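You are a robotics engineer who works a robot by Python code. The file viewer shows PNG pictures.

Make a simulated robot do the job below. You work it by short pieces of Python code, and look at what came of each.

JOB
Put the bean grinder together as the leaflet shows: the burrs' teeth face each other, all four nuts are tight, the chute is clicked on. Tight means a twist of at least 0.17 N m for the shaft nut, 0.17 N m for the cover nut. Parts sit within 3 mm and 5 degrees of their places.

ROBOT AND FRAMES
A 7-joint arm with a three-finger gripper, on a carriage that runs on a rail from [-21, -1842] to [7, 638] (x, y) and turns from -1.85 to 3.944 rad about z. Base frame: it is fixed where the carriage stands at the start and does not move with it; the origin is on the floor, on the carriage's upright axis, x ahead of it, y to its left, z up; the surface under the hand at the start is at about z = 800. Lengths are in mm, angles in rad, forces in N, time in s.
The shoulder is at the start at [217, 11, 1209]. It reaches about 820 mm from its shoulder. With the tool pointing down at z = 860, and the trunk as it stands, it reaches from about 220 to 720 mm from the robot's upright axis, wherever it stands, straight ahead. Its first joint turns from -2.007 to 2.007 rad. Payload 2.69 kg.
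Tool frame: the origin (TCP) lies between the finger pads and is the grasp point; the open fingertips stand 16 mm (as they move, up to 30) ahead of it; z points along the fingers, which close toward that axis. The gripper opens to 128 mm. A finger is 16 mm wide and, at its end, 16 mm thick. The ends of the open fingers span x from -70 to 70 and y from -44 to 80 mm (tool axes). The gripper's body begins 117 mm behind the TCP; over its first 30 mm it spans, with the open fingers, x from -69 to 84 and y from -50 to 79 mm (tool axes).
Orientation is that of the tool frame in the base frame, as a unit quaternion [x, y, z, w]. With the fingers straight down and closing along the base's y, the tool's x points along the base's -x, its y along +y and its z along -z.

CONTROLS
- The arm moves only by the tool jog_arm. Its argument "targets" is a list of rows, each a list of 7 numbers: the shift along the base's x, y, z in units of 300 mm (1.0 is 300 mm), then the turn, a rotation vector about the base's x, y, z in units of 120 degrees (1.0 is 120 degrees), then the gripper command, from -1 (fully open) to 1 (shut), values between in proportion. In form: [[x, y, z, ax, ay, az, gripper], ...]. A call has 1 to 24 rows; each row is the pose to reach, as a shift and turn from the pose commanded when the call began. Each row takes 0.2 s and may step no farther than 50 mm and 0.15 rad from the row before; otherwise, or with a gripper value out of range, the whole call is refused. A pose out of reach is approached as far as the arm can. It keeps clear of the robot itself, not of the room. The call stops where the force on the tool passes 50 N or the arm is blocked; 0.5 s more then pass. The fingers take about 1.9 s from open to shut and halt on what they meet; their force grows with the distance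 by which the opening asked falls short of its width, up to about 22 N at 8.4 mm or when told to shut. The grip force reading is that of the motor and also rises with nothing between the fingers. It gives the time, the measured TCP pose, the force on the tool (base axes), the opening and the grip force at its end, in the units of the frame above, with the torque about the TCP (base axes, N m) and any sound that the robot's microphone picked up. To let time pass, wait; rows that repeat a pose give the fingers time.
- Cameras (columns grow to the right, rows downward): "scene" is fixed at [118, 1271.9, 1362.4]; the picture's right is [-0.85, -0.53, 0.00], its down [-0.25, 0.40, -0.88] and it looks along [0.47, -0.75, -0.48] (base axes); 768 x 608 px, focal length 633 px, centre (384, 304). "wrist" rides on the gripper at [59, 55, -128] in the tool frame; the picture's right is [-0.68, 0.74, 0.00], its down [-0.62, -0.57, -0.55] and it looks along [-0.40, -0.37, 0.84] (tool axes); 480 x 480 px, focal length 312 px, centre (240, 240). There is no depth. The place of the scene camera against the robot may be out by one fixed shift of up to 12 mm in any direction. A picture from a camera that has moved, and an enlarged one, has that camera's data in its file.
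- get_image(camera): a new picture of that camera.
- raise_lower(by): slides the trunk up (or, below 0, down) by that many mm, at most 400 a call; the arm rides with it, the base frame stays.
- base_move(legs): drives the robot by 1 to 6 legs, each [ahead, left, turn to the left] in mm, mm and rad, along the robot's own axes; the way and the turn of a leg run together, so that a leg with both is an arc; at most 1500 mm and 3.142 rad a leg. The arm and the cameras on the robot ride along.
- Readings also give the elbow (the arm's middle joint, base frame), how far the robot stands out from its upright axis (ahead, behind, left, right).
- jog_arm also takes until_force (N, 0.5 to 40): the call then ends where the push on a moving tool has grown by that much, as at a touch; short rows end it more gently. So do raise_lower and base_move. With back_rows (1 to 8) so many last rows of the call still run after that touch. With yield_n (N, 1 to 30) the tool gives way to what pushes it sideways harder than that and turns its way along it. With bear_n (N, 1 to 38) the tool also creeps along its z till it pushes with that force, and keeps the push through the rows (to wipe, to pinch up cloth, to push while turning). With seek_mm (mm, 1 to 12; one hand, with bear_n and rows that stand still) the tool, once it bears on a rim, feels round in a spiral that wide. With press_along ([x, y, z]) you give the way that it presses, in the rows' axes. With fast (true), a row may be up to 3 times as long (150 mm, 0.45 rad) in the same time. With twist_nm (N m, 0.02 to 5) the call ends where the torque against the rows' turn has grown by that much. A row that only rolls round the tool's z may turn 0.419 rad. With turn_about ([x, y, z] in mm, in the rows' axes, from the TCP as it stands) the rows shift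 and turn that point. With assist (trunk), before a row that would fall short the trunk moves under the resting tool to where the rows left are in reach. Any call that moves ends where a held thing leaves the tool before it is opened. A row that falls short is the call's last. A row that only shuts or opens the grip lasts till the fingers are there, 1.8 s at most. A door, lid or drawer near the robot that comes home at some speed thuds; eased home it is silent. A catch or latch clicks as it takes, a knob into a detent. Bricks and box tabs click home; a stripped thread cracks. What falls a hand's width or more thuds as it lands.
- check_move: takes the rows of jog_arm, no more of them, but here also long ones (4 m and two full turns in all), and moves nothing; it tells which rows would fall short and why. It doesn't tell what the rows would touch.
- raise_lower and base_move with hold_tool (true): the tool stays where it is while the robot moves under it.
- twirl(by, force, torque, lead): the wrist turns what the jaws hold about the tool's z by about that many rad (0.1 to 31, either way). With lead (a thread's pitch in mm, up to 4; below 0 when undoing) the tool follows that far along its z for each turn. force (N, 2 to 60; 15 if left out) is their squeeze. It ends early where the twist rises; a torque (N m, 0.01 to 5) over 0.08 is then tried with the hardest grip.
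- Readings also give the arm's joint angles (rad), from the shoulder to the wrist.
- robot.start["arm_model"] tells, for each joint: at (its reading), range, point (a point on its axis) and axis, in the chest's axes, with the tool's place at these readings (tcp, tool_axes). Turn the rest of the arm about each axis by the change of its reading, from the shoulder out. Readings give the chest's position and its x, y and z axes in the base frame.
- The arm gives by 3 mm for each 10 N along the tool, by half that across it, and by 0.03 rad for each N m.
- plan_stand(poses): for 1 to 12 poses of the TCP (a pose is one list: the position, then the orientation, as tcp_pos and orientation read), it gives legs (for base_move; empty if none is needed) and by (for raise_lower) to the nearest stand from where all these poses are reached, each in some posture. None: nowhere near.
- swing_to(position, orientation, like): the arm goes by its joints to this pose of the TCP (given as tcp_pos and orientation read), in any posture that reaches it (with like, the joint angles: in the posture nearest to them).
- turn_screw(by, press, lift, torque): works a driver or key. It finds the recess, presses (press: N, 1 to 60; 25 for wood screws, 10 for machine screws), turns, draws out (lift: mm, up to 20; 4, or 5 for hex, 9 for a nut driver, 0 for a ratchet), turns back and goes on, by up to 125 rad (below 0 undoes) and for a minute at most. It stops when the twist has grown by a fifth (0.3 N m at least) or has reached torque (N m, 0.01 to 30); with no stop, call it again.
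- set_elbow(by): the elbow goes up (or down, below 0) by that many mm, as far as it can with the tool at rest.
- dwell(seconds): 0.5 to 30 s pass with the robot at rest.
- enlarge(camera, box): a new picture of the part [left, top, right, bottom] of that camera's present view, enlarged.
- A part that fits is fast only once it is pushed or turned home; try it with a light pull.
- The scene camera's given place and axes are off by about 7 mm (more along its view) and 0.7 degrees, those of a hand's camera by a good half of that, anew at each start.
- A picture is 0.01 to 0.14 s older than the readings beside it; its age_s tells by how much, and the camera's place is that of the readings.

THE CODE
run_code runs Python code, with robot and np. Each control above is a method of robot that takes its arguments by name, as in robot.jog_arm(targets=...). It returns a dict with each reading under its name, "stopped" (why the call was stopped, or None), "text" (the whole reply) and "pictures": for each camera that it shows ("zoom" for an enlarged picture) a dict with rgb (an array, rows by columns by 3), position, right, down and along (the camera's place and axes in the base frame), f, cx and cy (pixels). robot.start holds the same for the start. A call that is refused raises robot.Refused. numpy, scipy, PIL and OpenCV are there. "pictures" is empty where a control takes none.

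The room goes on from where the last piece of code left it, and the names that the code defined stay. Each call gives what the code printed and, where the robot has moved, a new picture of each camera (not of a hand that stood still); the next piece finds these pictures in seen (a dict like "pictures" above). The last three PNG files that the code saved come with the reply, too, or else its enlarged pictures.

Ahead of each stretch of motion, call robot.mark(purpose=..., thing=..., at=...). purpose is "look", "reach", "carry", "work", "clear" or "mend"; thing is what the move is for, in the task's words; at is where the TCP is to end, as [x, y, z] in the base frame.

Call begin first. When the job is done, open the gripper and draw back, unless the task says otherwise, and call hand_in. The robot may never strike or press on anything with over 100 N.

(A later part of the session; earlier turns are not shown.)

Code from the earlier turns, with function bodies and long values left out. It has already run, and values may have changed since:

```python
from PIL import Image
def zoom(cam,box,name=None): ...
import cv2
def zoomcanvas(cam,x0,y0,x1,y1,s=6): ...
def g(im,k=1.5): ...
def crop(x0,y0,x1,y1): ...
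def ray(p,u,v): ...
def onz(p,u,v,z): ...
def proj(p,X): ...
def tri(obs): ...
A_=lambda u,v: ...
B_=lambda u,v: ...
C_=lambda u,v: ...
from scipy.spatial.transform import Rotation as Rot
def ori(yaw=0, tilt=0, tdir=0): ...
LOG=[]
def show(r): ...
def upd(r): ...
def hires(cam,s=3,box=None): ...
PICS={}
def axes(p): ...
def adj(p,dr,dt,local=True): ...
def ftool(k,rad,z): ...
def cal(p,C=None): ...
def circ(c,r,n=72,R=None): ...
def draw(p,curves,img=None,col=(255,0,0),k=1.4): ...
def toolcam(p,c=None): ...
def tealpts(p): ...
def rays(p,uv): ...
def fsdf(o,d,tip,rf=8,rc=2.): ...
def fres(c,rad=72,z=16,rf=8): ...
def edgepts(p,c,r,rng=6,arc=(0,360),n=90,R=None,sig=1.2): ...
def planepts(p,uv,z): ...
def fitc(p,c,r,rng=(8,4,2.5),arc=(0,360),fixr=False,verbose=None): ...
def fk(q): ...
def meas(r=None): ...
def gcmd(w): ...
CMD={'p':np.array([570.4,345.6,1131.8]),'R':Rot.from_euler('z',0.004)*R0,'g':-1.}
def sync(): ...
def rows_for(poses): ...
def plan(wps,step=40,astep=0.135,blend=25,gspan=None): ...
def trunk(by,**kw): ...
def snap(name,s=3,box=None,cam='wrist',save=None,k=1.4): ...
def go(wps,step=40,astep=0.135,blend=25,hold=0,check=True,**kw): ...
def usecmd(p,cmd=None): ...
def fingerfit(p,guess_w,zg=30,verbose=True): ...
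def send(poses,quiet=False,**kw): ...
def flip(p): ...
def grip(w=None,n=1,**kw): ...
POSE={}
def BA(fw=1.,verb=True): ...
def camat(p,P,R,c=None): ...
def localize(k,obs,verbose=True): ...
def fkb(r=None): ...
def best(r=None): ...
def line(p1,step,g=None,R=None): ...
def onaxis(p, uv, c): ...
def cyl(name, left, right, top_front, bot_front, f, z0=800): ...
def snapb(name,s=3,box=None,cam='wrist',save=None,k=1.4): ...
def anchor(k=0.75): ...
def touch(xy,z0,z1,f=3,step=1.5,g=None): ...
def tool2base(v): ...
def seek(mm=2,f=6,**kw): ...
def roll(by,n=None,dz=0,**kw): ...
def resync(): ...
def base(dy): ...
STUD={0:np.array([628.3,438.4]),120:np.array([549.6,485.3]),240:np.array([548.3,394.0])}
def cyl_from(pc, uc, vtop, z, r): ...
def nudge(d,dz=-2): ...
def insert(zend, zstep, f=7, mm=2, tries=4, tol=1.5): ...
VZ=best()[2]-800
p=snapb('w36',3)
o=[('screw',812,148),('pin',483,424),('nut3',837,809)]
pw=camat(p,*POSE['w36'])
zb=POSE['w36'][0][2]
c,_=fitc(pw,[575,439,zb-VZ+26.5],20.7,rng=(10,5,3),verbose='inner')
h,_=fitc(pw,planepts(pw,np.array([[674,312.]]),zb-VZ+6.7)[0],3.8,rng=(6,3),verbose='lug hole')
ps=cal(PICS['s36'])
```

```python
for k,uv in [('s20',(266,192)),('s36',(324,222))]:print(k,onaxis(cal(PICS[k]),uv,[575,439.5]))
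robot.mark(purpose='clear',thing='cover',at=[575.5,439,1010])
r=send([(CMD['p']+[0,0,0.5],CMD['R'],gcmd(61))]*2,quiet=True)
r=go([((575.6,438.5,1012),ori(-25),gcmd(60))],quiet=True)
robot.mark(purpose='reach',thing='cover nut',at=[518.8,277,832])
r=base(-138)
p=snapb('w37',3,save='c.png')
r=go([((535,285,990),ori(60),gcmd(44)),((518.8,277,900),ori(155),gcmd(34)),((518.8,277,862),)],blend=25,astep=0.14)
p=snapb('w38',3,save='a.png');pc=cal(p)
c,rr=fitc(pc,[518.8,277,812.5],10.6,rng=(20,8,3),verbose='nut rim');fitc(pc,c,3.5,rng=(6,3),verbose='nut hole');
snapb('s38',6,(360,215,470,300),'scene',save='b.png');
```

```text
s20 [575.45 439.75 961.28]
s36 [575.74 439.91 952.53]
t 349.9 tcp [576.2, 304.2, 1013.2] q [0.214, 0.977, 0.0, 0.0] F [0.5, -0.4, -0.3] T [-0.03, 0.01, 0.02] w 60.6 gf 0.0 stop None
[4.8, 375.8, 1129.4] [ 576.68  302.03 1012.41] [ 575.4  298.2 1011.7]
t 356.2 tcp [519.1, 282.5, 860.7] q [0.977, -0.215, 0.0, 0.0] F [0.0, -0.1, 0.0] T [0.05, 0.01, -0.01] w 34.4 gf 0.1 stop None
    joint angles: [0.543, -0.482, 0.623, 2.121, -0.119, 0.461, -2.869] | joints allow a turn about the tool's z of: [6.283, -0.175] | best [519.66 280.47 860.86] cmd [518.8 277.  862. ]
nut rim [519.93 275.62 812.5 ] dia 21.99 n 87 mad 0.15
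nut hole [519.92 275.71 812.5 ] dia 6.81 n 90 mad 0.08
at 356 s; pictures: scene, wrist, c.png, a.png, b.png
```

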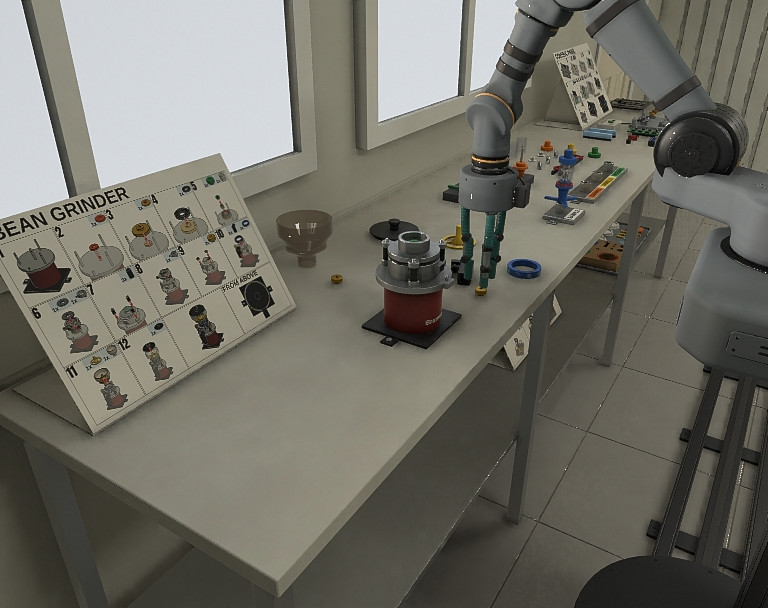

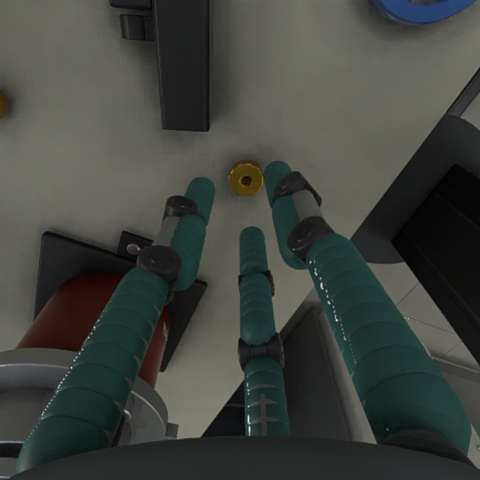

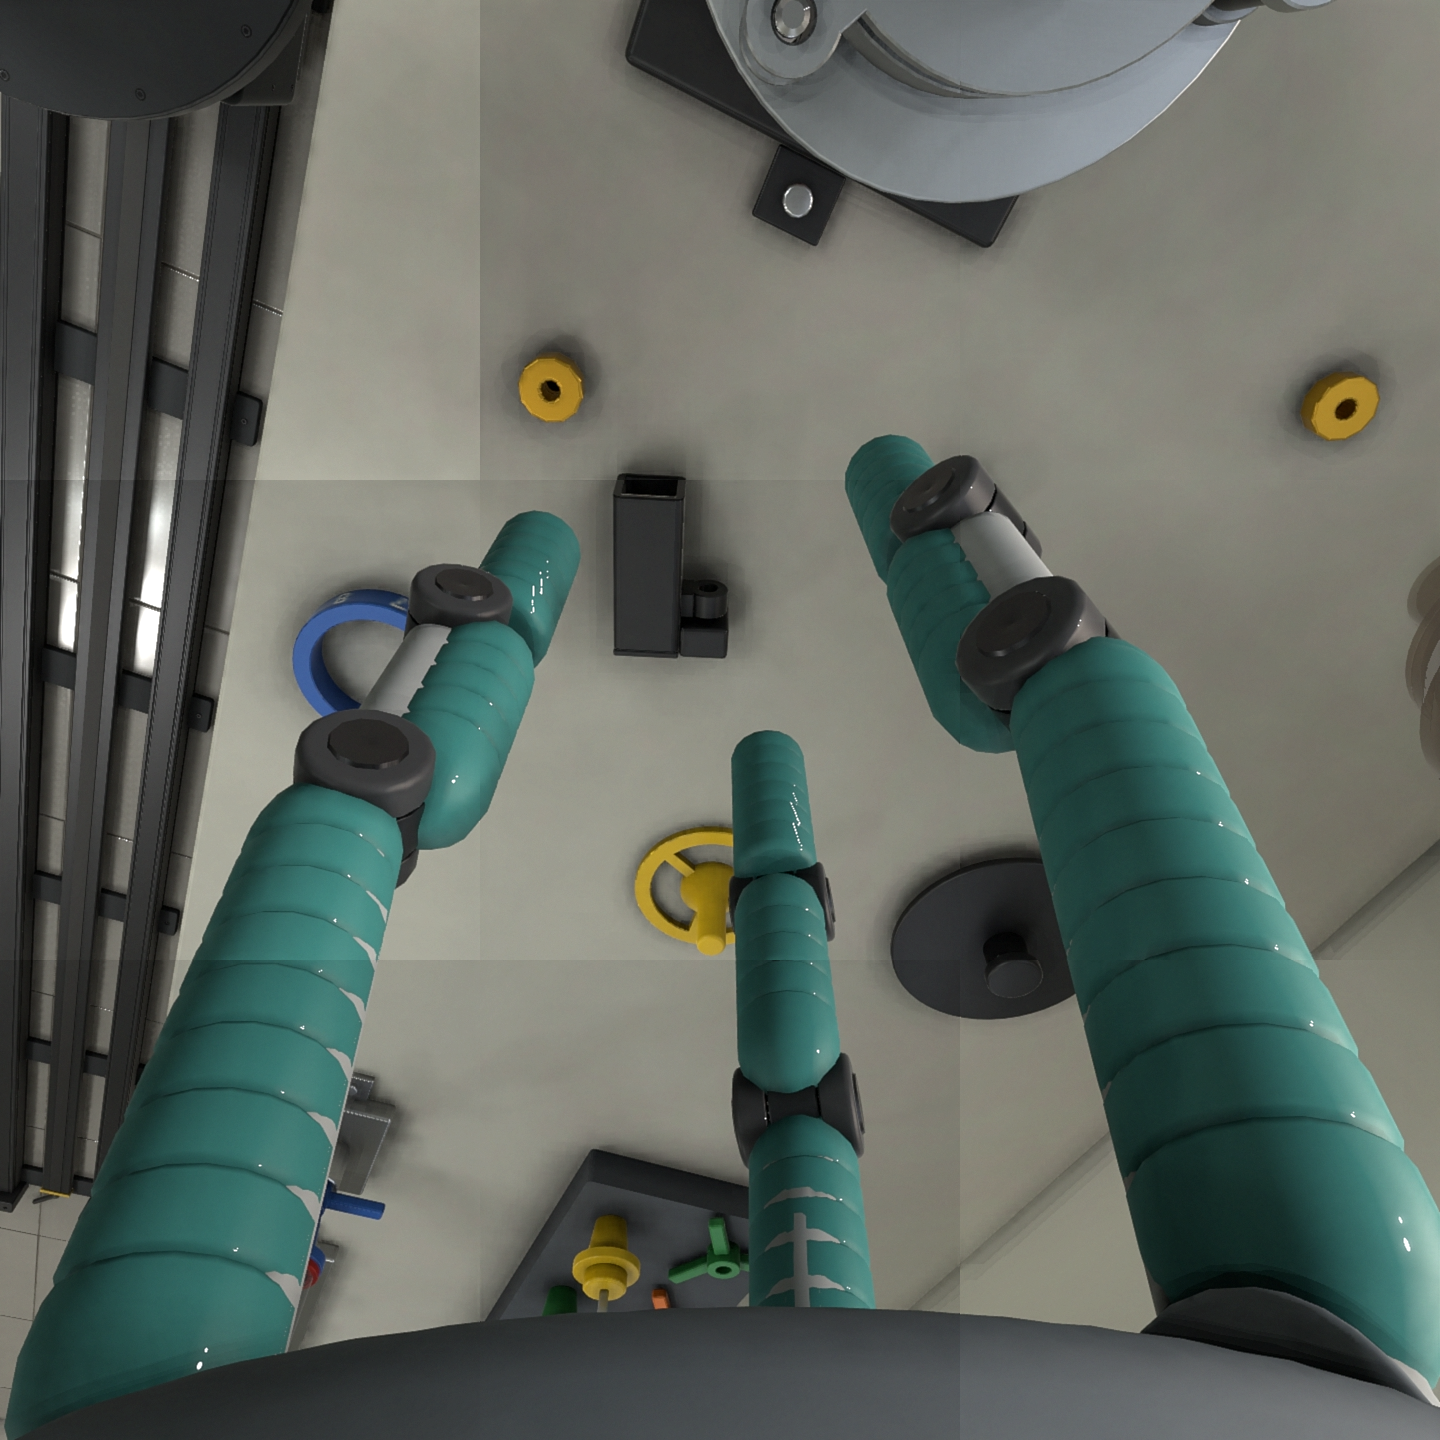

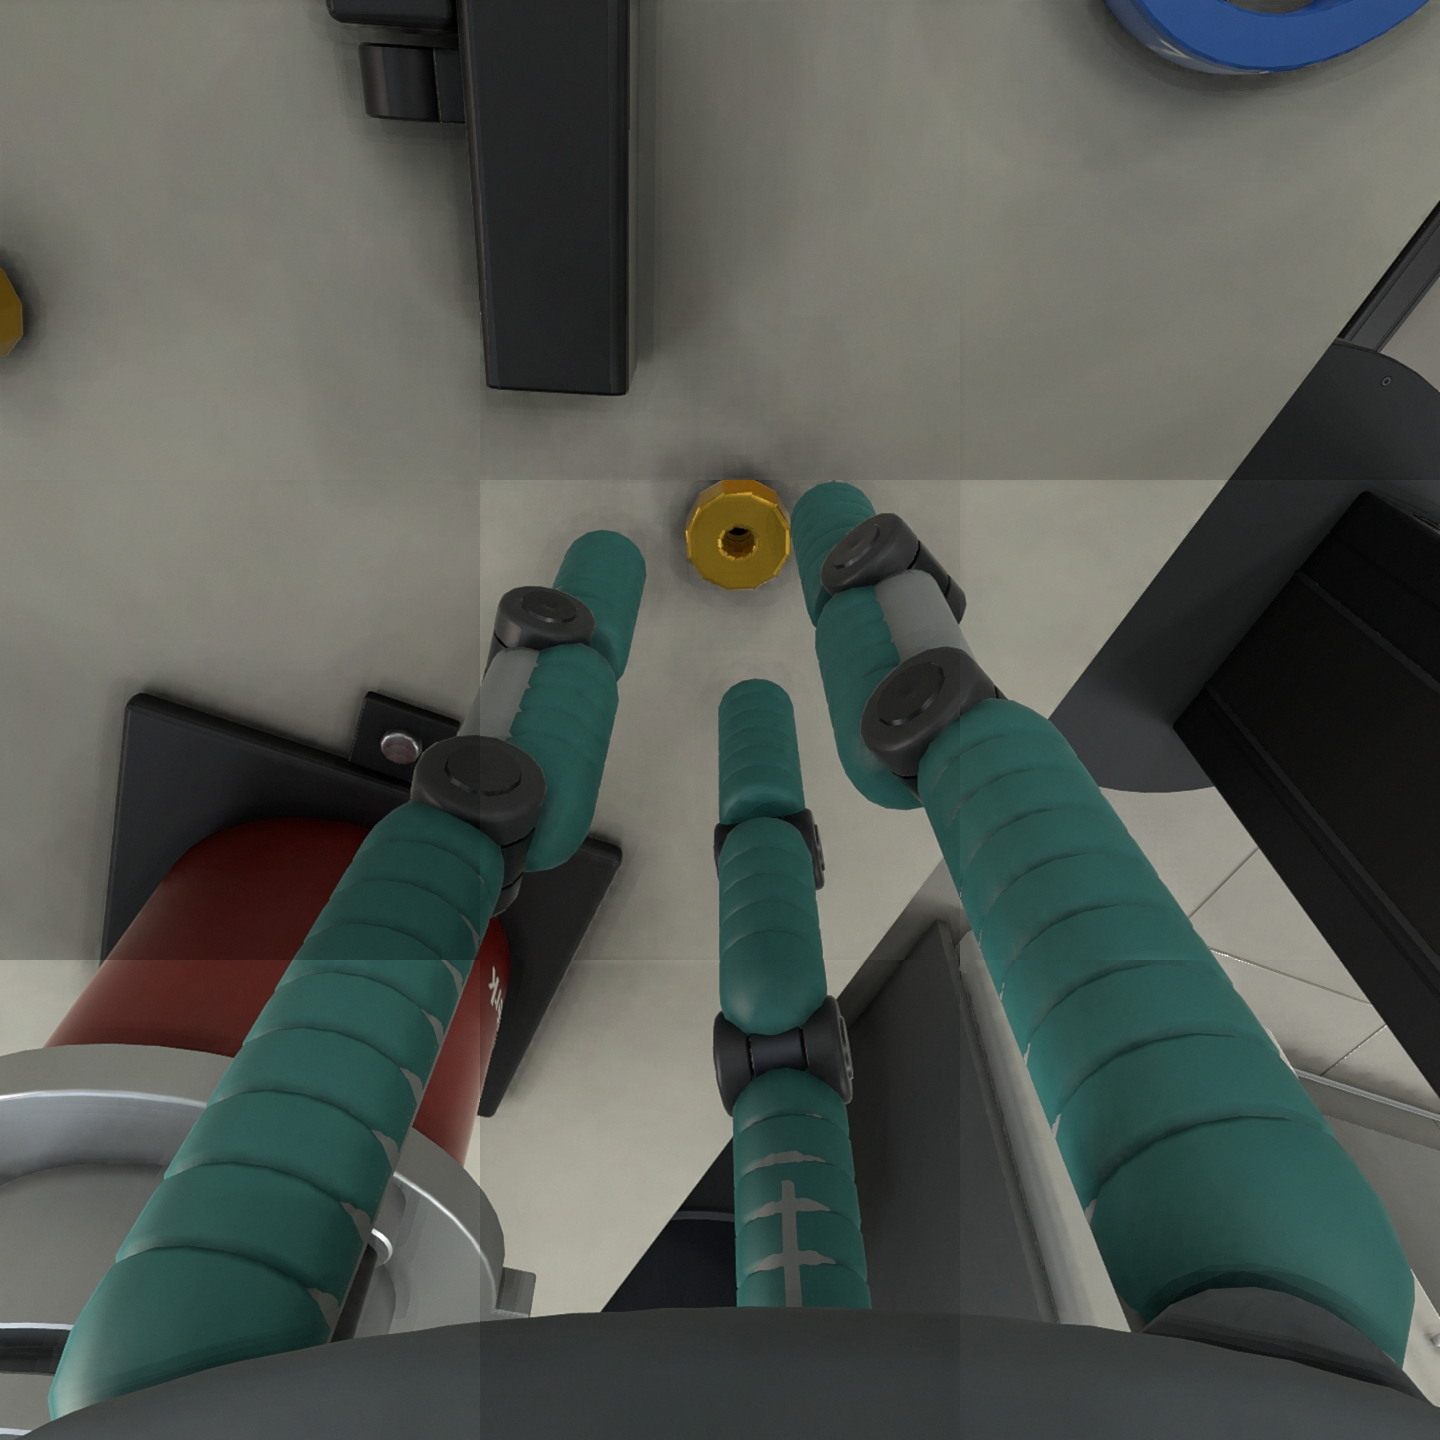

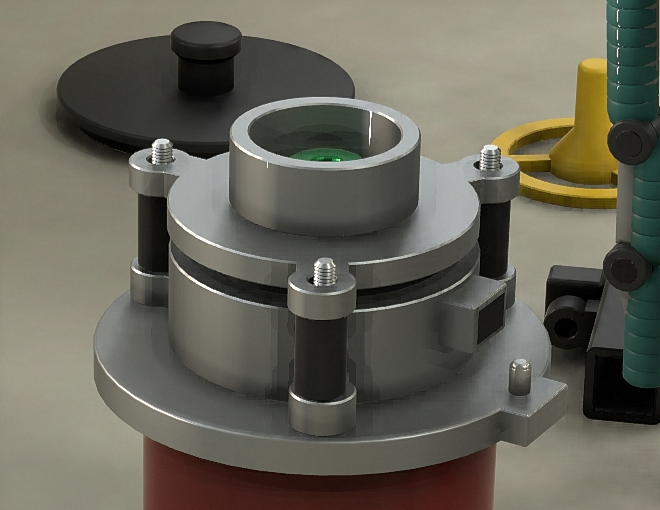

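```python
snapb('ch3',6,(100,0,260,160))
CMD['p']+=[0.5,2.0,-0.5]
r=go([((519.9,275.7,832.5),None,gcmd(32))],step=14)
r=grip();NZ=best()[2]-800
robot.mark(purpose='carry',thing='cover nut',at=[*STUD[240],979])
r=go([((519.9,275.7,940),),((535,340,1006),),((*STUD[240],1006),),((*STUD[240],996),)],step=35,blend=25,quiet=True)
r=go([((*STUD[240],985),)],step=6)
p=snapb('w39',6,(164,110,324,270),save='a.png',k=1.5);snapb('s39',6,(390,205,490,285),'scene',save='b.png');
```

```text
t 357.2 tcp [520.9, 279.1, 831.8] q [0.977, -0.215, 0.0, 0.001] F [1.2, -0.2, 0.0] T [0.01, -0.03, -0.01] w 32.7 gf 0.0 stop None
    joint angles: [0.55, -0.482, 0.717, 2.107, -0.094, 0.367, -2.854] | joints allow a turn about the tool's z of: [6.283, -0.175] | best [521.63 277.22 832.11] cmd [519.9 275.7 832.5]
t 357.9 tcp [521.0, 279.1, 831.7] q [0.977, -0.215, 0.0, 0.001] F [-0.6, -0.8, -0.6] T [0.01, 0.01, 0.01] w 22.3 gf 21.7 stop None
    mean force: [-0.18, -0.16, 0.29] | joint angles: [0.55, -0.482, 0.717, 2.108, -0.094, 0.367, -2.854] | joints allow a turn about the tool's z of: [6.283, -0.175] | best [521.52 277.18 831.98] cmd [519.9 275.7 832.5]
t 361.0 tcp [547.6, 398.6, 985.8] q [0.977, -0.215, -0.001, 0.001] F [0.0, 0.6, 0.0] T [-0.05, 0.02, 0.02] w 22.3 gf 21.7 stop None
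    joint angles: [0.321, -0.511, 0.372, 1.876, -0.283, 1.049, -2.786] | joints allow a turn about the tool's z of: [6.283, -0.175] | best [548.32 396.35 985.63] cmd [548.3 394.  985. ]
at 361 s; pictures: scene, wrist, a.png, b.png
```

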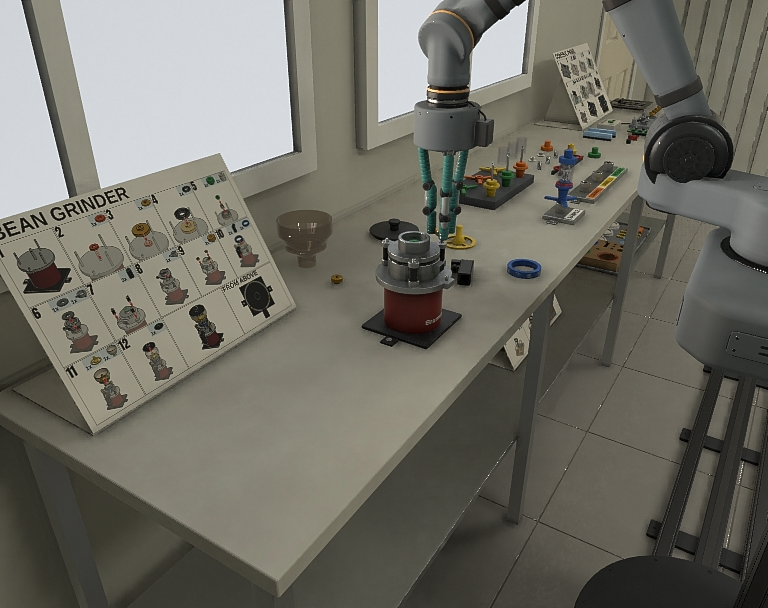

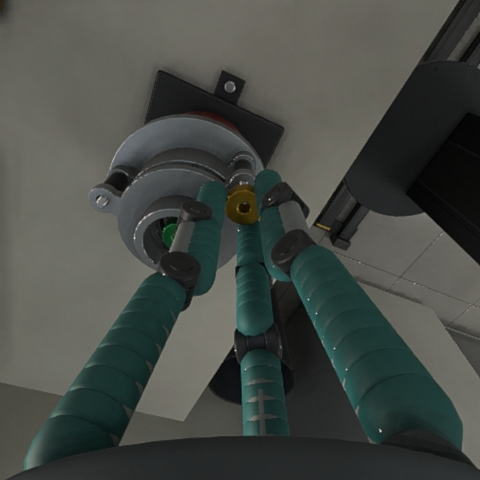

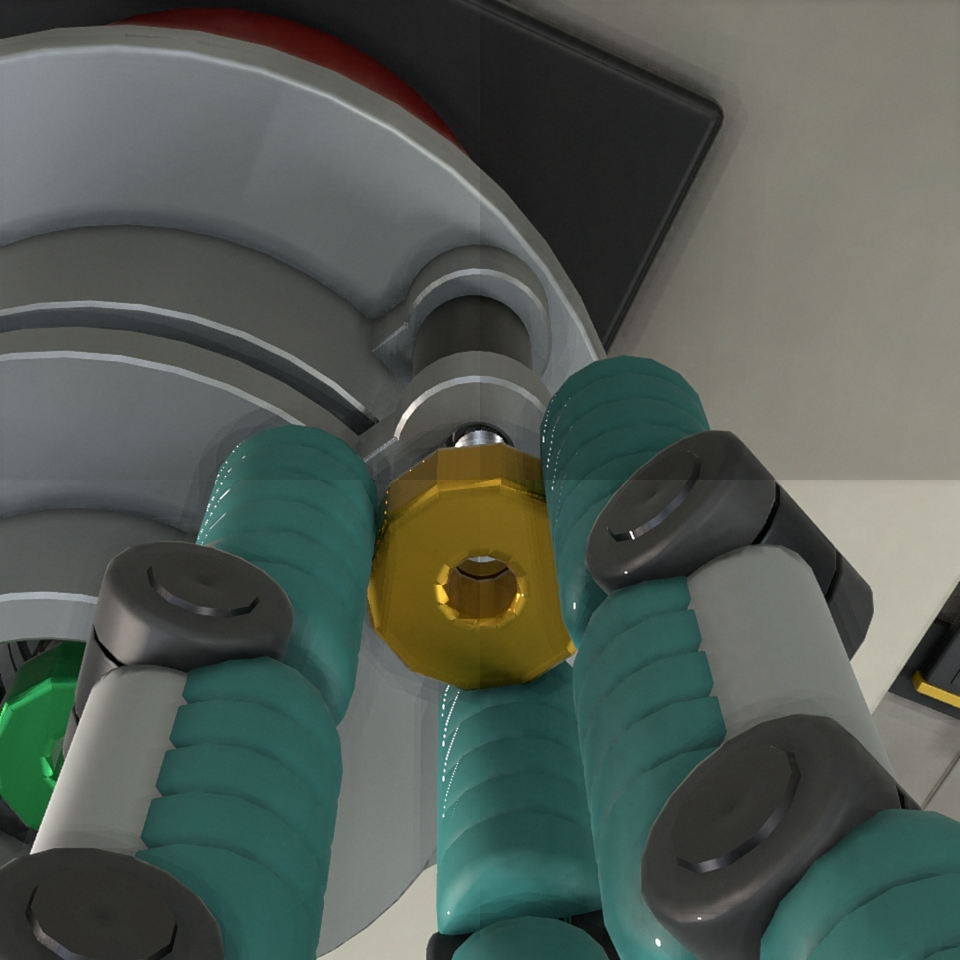

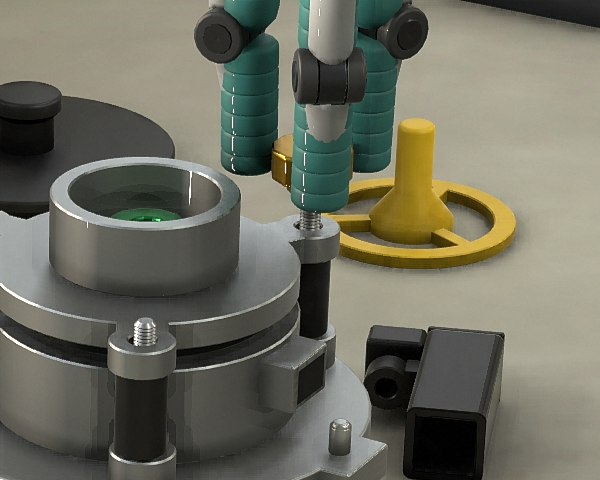

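```python
pc=toolcam(p);zb=best()[2]
nb,_=fitc(pc,[0,0,NZ-12.5],3.5,rng=(10,6,3),verbose='bore')
fitc(pc,[1,1,zb-941],8.4,rng=(16,6,3),arc=(0,100),fixr=True,verbose='lug top')
fitc(pc,[1,1,zb-934],8.4,rng=(16,6,3),arc=(0,90),fixr=True,verbose='lug bottom')
print('hole',cyl_from(pc,481,424,zb-941,3.6),'stud',cyl_from(pc,481,429,zb-941,2.9))
st=cyl_from(pc,481,424,zb-941,3.6);print(tool2base(st-nb[:2]),STUD[240]-best()[:2])
ps=cal(PICS['s38'])
nc,nr=fitc(ps,[575.5,439.5,960.5],25.7,rng=(8,4,2),arc=(180,420),verbose='neck out');fitc(ps,[575.5,439.5,960.5],20.7,rng=(8,4,2),verbose='neck in')
for uv in [(162,141),(324,261),(490,148)]:
    q=onz(ps,*uv,946.6);print(q,np.hypot(*(q-nc)[:2]))
```

```text
bore [ 0.09  0.37 19.48] dia 6.72 n 86 mad 0.07
lug top [ 2.3   2.11 44.63] dia 16.80 n 90 mad 0.05
lug bottom [ 0.26  0.29 51.63] dia 16.80 n 90 mad 0.06
hole [1.69 2.04] stud [1.8  2.14]
[ 0.75 -2.19  0.  ] [-0.02 -2.35]
neck out [576.73 437.97 960.5 ] dia 50.94 n 80 mad 0.06
neck in [576.21 438.78 960.5 ] dia 40.94 n 82 mad 0.15
[628.45 438.12 946.6 ] 51.72622935332259
[549.7  485.74 946.6 ] 54.88397158885775
[548.57 393.94 946.6 ] 52.26568886205088
at 361 s; pictures: none, as the robot has not moved
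```

```python
nudge(tool2base(st-nb[:2]),-3.5)
r=touch(CMD['p'][:2],CMD['p'][2]-1,972,f=4,step=1)
p=snapb('w40',6,(164,110,324,270),save='a.png',k=1.5);pc=toolcam(p);zb=best()[2]
fitc(pc,[0,0,NZ-12.5],3.5,rng=(10,6,3),verbose='bore');fitc(pc,[0,0,zb-941],8.4,rng=(12,6,3),arc=(0,100),fixr=True,verbose='lug top')
```

```text
nudge wanted [ 0.75 -2.19] got [ 0.75 -1.21 -3.12]
t 363.7 tcp [547.0, 396.5, 977.9] q [0.977, -0.215, 0.0, 0.001] F [-0.3, -3.8, -0.4] T [-0.04, 0.01, 0.01] w 22.3 gf 21.3 stop stopped in row 8: the force on the tool changed by as much as was asked; the commanded pose now lies on the row's line, as far along as the tool got
    joint angles: [0.326, -0.513, 0.387, 1.887, -0.274, 1.014, -2.777] | joints allow a turn about the tool's z of: [6.109, -0.175] | best [548.71 394.16 978.06] cmd [549.05 392.91 978.06]
bore [ 0.27  0.56 19.48] dia 6.72 n 86 mad 0.09
lug top [ 0.07 -0.06 37.06] dia 16.80 n 85 mad 0.02
at 364 s; pictures: scene, wrist, a.png
```

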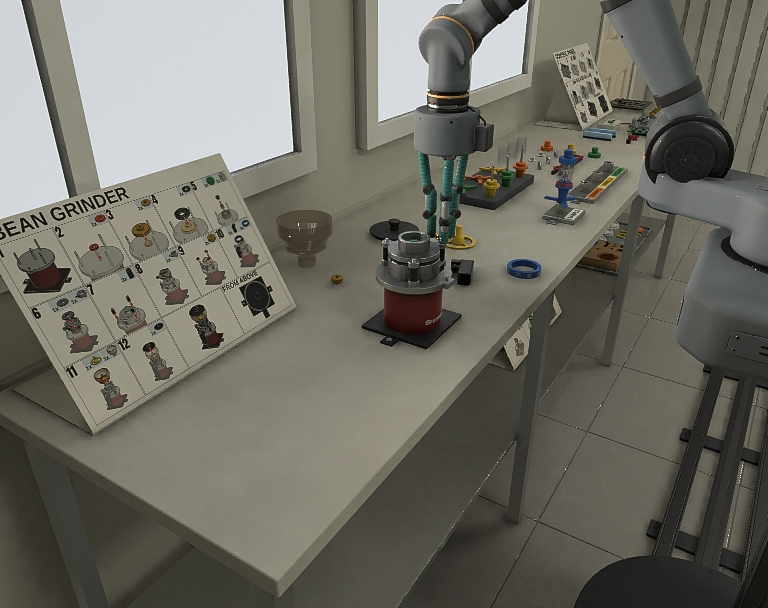

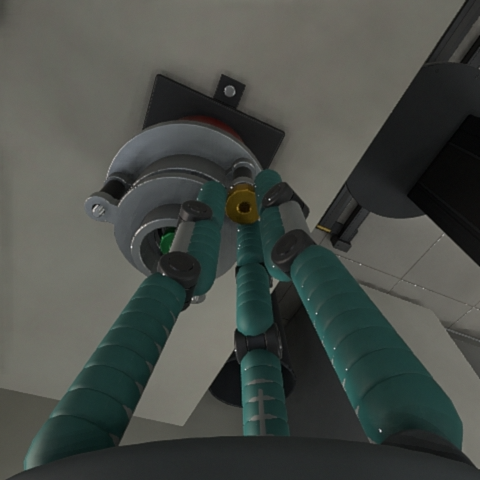

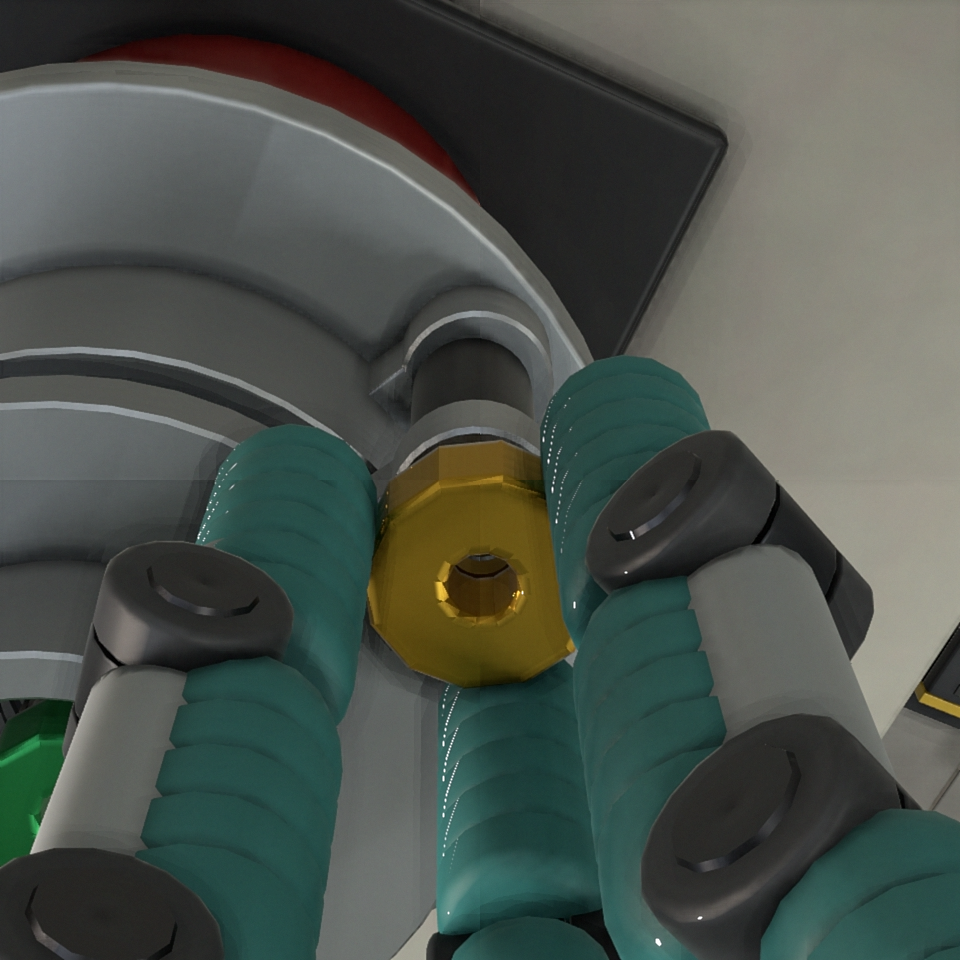

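```python
robot.mark(purpose='work',thing='cover nut',at=[*STUD[240],973])
def yaw_now():
    v=meas()[1].apply([0,1,0]);return np.degrees(np.arctan2(v[1],v[0]))-90
r=roll(np.radians(275),n=16,bear_n=3,twist_nm=0.15);print(yaw_now())
snapb('s40',6,(390,205,490,285),'scene',save='b.png');
```

```text
t 367.4 tcp [547.3, 396.3, 977.2] q [0.865, 0.502, -0.001, -0.001] F [-2.0, -5.0, 2.5] T [-0.05, -0.04, 0.02] w 22.3 gf 22.2 stop None
    joint angles: [-0.293, 0.389, 0.374, 1.916, -0.267, 0.998, 1.744] | joints allow a turn about the tool's z of: [1.396, -5.061] | best [548.42 393.99 977.24] cmd [548.42 393.99 977.24]
-119.74285635709725
at 367 s; pictures: scene, wrist, b.png
```

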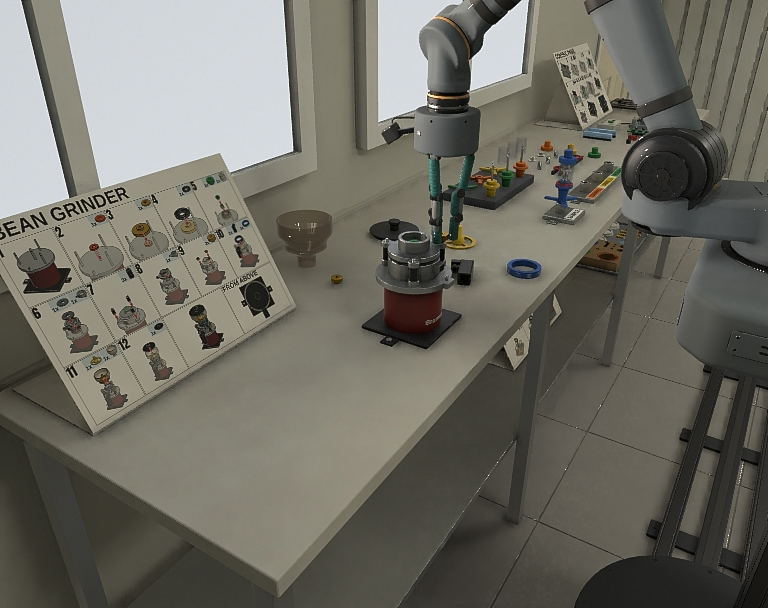

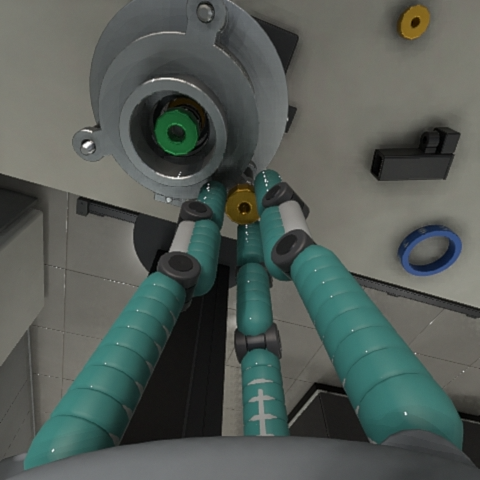

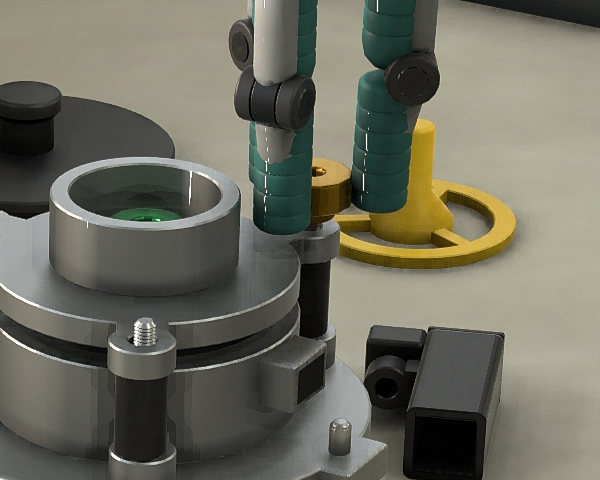

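```python
def orr(y): return ori(y)
def regrip(xy,z,y0,y1,wopen=28,zup=None):
    zup=zup or 993.5
    ps=[(CMD['p'].copy(),CMD['R'],gcmd(wopen))]
    g_=gcmd(wopen+2)
    P=lambda zz:np.array([*xy,zz])
    ps+=[(P((CMD['p'][2]+zup)/2),ori(y0),gcmd(wopen)),(P(zup),ori(y0),gcmd(wopen))]
    yb=y1-8;n=int(np.ceil(abs(yb-y0)/23.5))
    ys=y0+(yb-y0)*np.arange(1,n+1)/n
    ps+=[(P(zup),ori(y),g_) for y in ys]
    ps+=[(P(zup-3),ori(y1-2),g_),(P((zup+z)/2-2),ori(y1),g_),(P(z),ori(y1),g_)]
    # rotation vectors past 180 degrees are split over calls
    return sendturn(ps,quiet=True,until=None)
def rows_unwrapped(poses):
    rows=rows_for(poses);prev=np.zeros(3)
    for row in rows:
        rv=np.array(row[3:6])*np.radians(120);a=np.linalg.norm(rv)
        if a>1e-6:
            c=[rv*(a+k*2*np.pi)/a for k in(-1,0,1)];rv=min(c,key=lambda v:np.linalg.norm(v-prev))
        prev=rv;row[3:6]=list(rv/np.radians(120))
    return rows
def sendturn(ps,quiet=False,until=None,**kw): return send(ps,quiet=quiet,**kw)
CMD['p']=np.array([548.7,394.7,976.6]);CMD['R']=ori(-120)
XY=np.array([548.4,394.0]);TURNED=275
r=regrip(XY,977,-120,155);show(r);print(best(),yaw_now())
p=snapb('w41',6,(164,130,324,290),save='a.png',k=1.5);pc=toolcam(p)
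fitc(pc,[0,0,best()[2]-957.8],3.5,rng=(16,6,3),verbose='bore')
```

```text
t 372.5 tcp [548.5, 399.2, 976.5] q [0.977, -0.215, 0.003, 0.001] F [-0.4, -0.2, 0.1] T [0.0, -0.05, 0.01] w 29.2 gf 0.2 stop None
[549.15 397.03 976.61] -204.82166894365903
bore [ 0.45  0.72 18.81] dia 5.13 n 55 mad 0.11
at 372 s; pictures: scene, wrist, a.png
```

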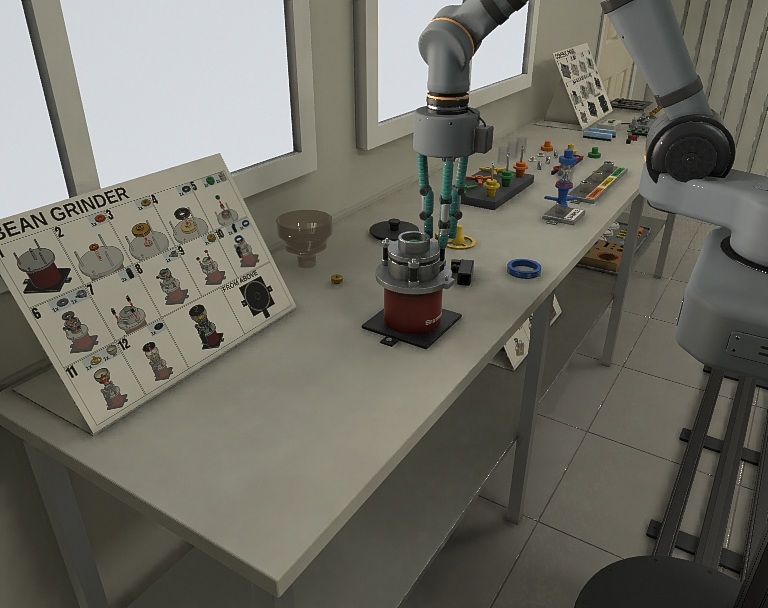

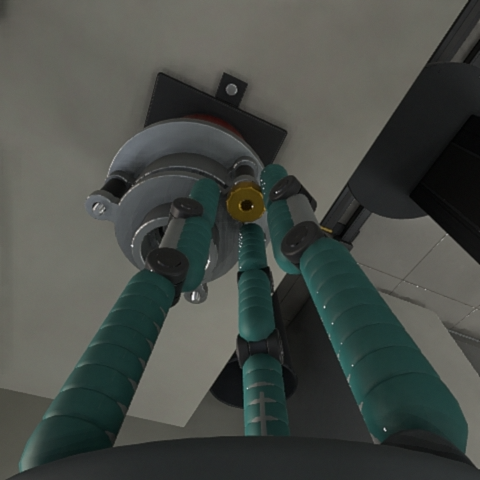

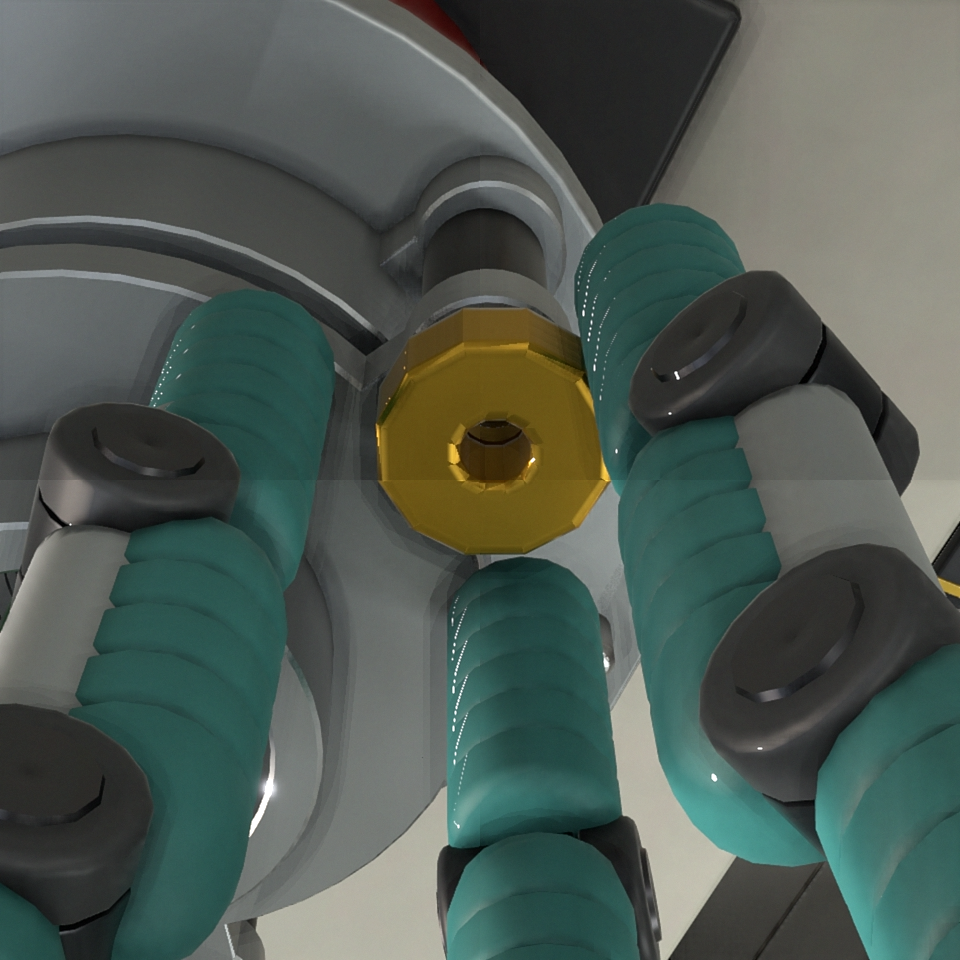

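```python
XY=np.array([548.0,392.4])
def stroke(y0,y1,step=22,tw=0.15,z=None,quiet=False):
    z=CMD['p'][2] if z is None else z
    n=int(np.ceil(abs(y0-y1)/step));ys=y0+(y1-y0)*np.arange(1,n+1)/n
    return send([(np.array([*XY,z-(y0-y)/360]),ori(y),1.) for y in ys],twist_nm=tw,quiet=quiet)
t=robot.check_move(targets=[[float(x) for x in row] for row in rows_for([(CMD['p'],ori(y),1.) for y in np.linspace(135,-185,16)])])['text'];print(t)
r=send([(np.array([*XY,977]),ori(155),gcmd(26)),(np.array([*XY,977]),ori(155),1.)])
r=stroke(155,-185);TURNED+=340;print(yaw_now())
```

```text
would fall short: row 9, 10, 11, 12, 13, 14, 15, 16 (row 9: joint 7 at its end (1 is at the shoulder); short by 1.0 mm and 2.635 rad; another posture of the arm reaches the last pose; with assist the robot looks for a place from which the rows are in reach)
t 373.1 tcp [549.1, 395.9, 977.0] q [0.977, -0.215, 0.003, 0.002] F [-1.4, -1.0, 0.1] T [-0.05, 0.04, 0.0] w 22.2 gf 21.8 stop None
    joint angles: [0.351, -0.548, 0.389, 1.888, -0.272, 1.005, -2.761] | joints allow a turn about the tool's z of: [6.109, -0.175] | best [549.48 394.42 977.44] cmd [548.  392.4 977. ]
t 376.8 tcp [547.4, 396.3, 976.8] q [0.999, -0.045, 0.003, -0.001] F [-1.4, 1.5, 0.3] T [-0.03, -0.04, 0.02] w 22.2 gf 22.6 stop None
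    joint angles: [-0.428, 0.583, 0.396, 1.883, -0.265, 1.002, 2.82] | joints allow a turn about the tool's z of: [0.175, -6.109] | best [548.35 394.87 976.64] cmd [548.   392.4  976.06]
-185.15791142032657
at 377 s; pictures: scene, wrist
```

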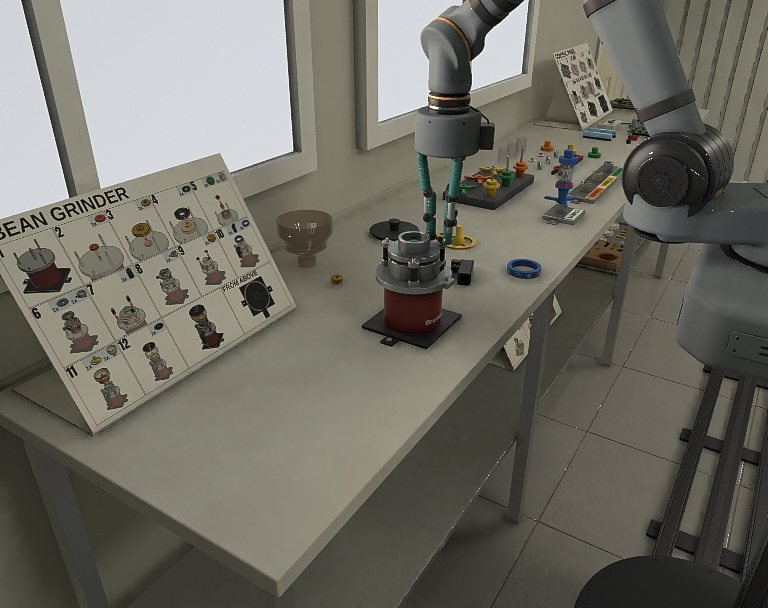

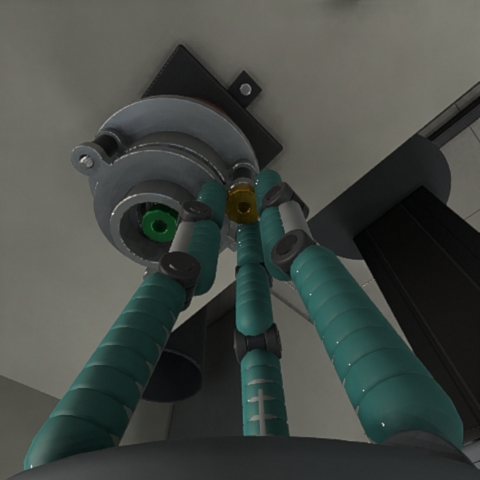

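```python
def cycle(y_from,y0=155,y1=-185,step=22,tw=0.15,z0=978.2):
    global TURNED
    z=z0-TURNED/360
    r=regrip(XY,z,y_from,y0)
    if r['stopped']: show(r);return r
    b=best()
    r=send([(np.array([*XY,z]),ori(y0),1.)],quiet=True);f0=r['wrist_force']
    r=stroke(y0,y1,step,tw,quiet=True)
    print('open at',b,'F gripped',f0,'end F',r['wrist_force'],'T',r['wrist_torque'],'w',r['grip_width'],'yaw %.1f'%yaw_now(),'z %.1f'%best()[2],r['stopped'])
    if not r['stopped']:TURNED+=y0-y1
    return r
for i in range(3):
    r=cycle(-185)
    if r['stopped']:break
print(TURNED)
snapb('s42',6,(410,215,470,275),'scene',save='b.png');
```

```text
open at [549.07 394.82 977.81] F gripped [0.5, -0.6, 0.9] end F [-0.3, 1.0, -0.4] T [0.01, -0.01, 0.01] w 22.0 yaw -184.7 z 976.7 None
open at [549.31 394.49 977.26] F gripped [-1.6, -0.4, -0.4] end F [-2.4, 1.7, 1.7] T [-0.06, -0.06, 0.02] w 21.8 yaw -184.8 z 975.5 None
open at [548.55 394.   973.25] F gripped [0.8, 0.6, -1.1] end F [0.4, -1.3, -0.4] T [0.02, -0.01, -0.08] w 22.0 yaw -16.0 z 973.0 stopped in row 10: the torque grew by the amount asked; the commanded pose is now the measured one
1295
at 404 s; pictures: scene, wrist, b.png
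```

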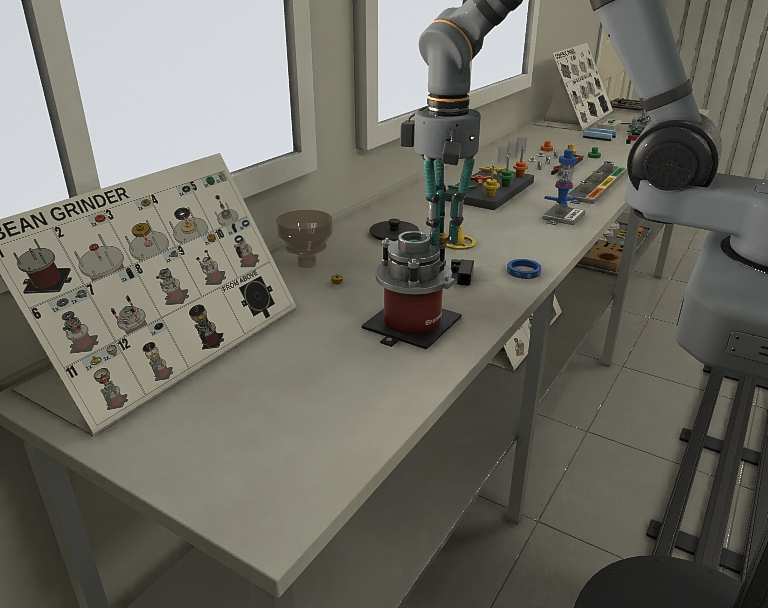

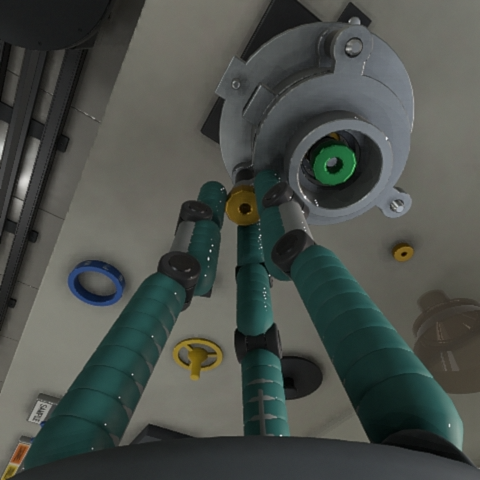

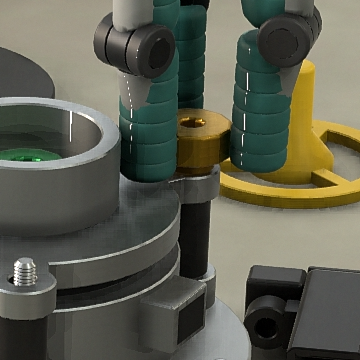

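```python
print(LOG[-1]['text'])
print('nut top',onaxis(cal(PICS['s42']),(192,122),[548.6,393.9]),'start',onaxis(cal(PICS['s40']),(319,171),[548.6,393.9]))
ps=cal(PICS['s38'])
print('stud top',onaxis(ps,(490,148),[548.6,393.9]))
for z in (940,941,942,943):fitc(ps,[549.6,485.3,z],8.4,rng=(6,3),arc=(20,220),verbose='lug120')
im=cv2.resize(g(PICS['s42']['rgb'])[90:220,130:270],None,fx=5,fy=5,interpolation=cv2.INTER_CUBIC);Image.fromarray(im).save('a.png')
p=snapb('w42',6,(184,130,304,250),save='b.png',k=1.6)
```

```text
clock: 403.8
tcp_pos: [547.9, 395.4, 973.1]
orientation: [0.139, 0.99, 0.0, -0.002]
wrist_force: [0.4, -1.3, -0.4]
wrist_torque: [0.02, -0.01, -0.08]
grip_width: 22.0
grip_force: 21.6
joint angles: [0.033, -0.082, 0.356, 1.963, -0.255, 0.963, 0.087]
elbow: [353.2, 383.0, 1384.2]
joints allow a turn about the tool's z of: [3.142, -3.142]
trunk travel left (down, up): [-747.0, 243.0]
robot x, y, heading: [7.3, 376.1, 0.013]
stands out: [617.0, 219.0, 475.0, 2430.0]
chest position: [4.8, 376.3, 1128.7]
chest axes: [[0.9999, 0.0151, 0.0], [-0.0151, 0.9999, 0.0], [0.0, 0.0, 1.0]]
stopped in row 10: the torque grew by the amount asked; the commanded pose is now the measured one
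nut top [548.41 393.8  954.33] start [546.81 393.02 957.67]
stud top [548.59 393.89 946.58]
lug120 [550.83 484.43 940.  ] dia 17.83 n 69 mad 0.07
lug120 [550.33 484.72 941.  ] dia 17.87 n 78 mad 0.36
lug120 [548.68 488.32 942.  ] dia 17.73 n 76 mad 0.07
lug120 [549.8 486.  943. ] dia 15.34 n 80 mad 0.35
at 404 s; pictures: a.png, b.png
```

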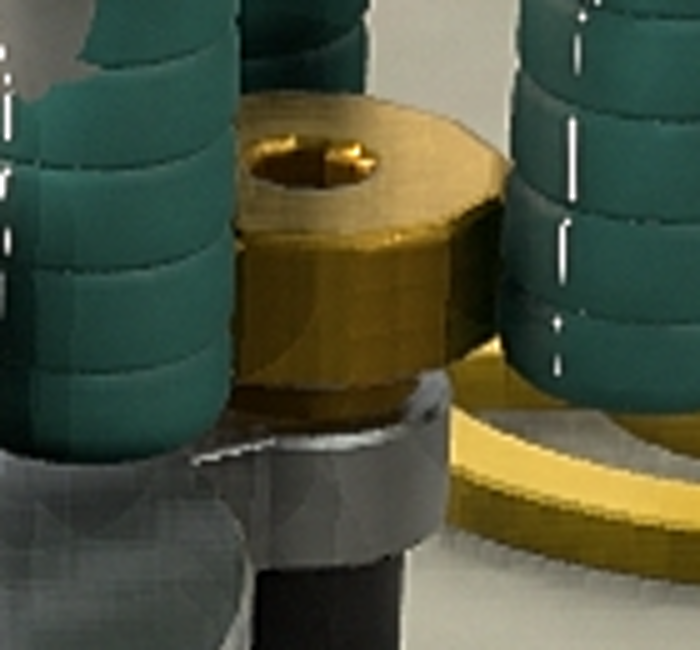

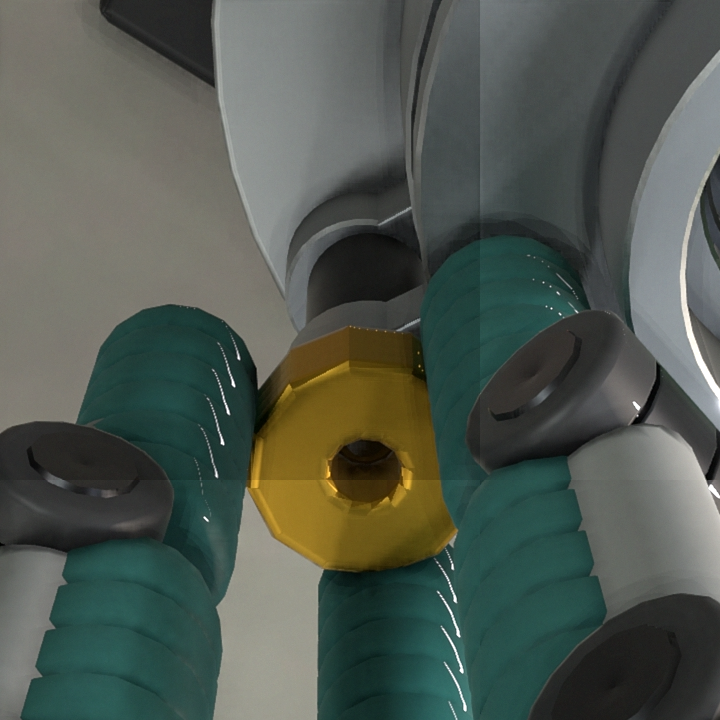

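```python
def tighten(tw=0.27,step=3,n=24):
    y0=yaw_now();p0=CMD['p'].copy();R_=CMD['R']
    r=send([(p0,R_*Rot.from_rotvec([0,0,np.radians(step)*(i+1)]),1.) for i in range(n)],twist_nm=tw)
    print('yaw',y0,'->',yaw_now());return r
r=tighten()
```

```text
t 404.7 tcp [547.8, 395.6, 973.1] q [0.166, 0.986, 0.0, -0.002] F [1.1, -1.0, 0.4] T [-0.01, 0.0, -0.11] w 22.0 gf 21.7 stop stopped in row 3: the torque grew by the amount asked; the commanded pose is now the measured one
    joint angles: [0.024, -0.072, 0.356, 1.965, -0.255, 0.962, 0.14] | joints allow a turn about the tool's z of: [3.142, -3.316] | best [548.56 393.92 972.72] cmd [548.56 393.92 972.72]
yaw -15.984564710328868 -> -19.11298016740352
at 405 s; pictures: scene, wrist
```

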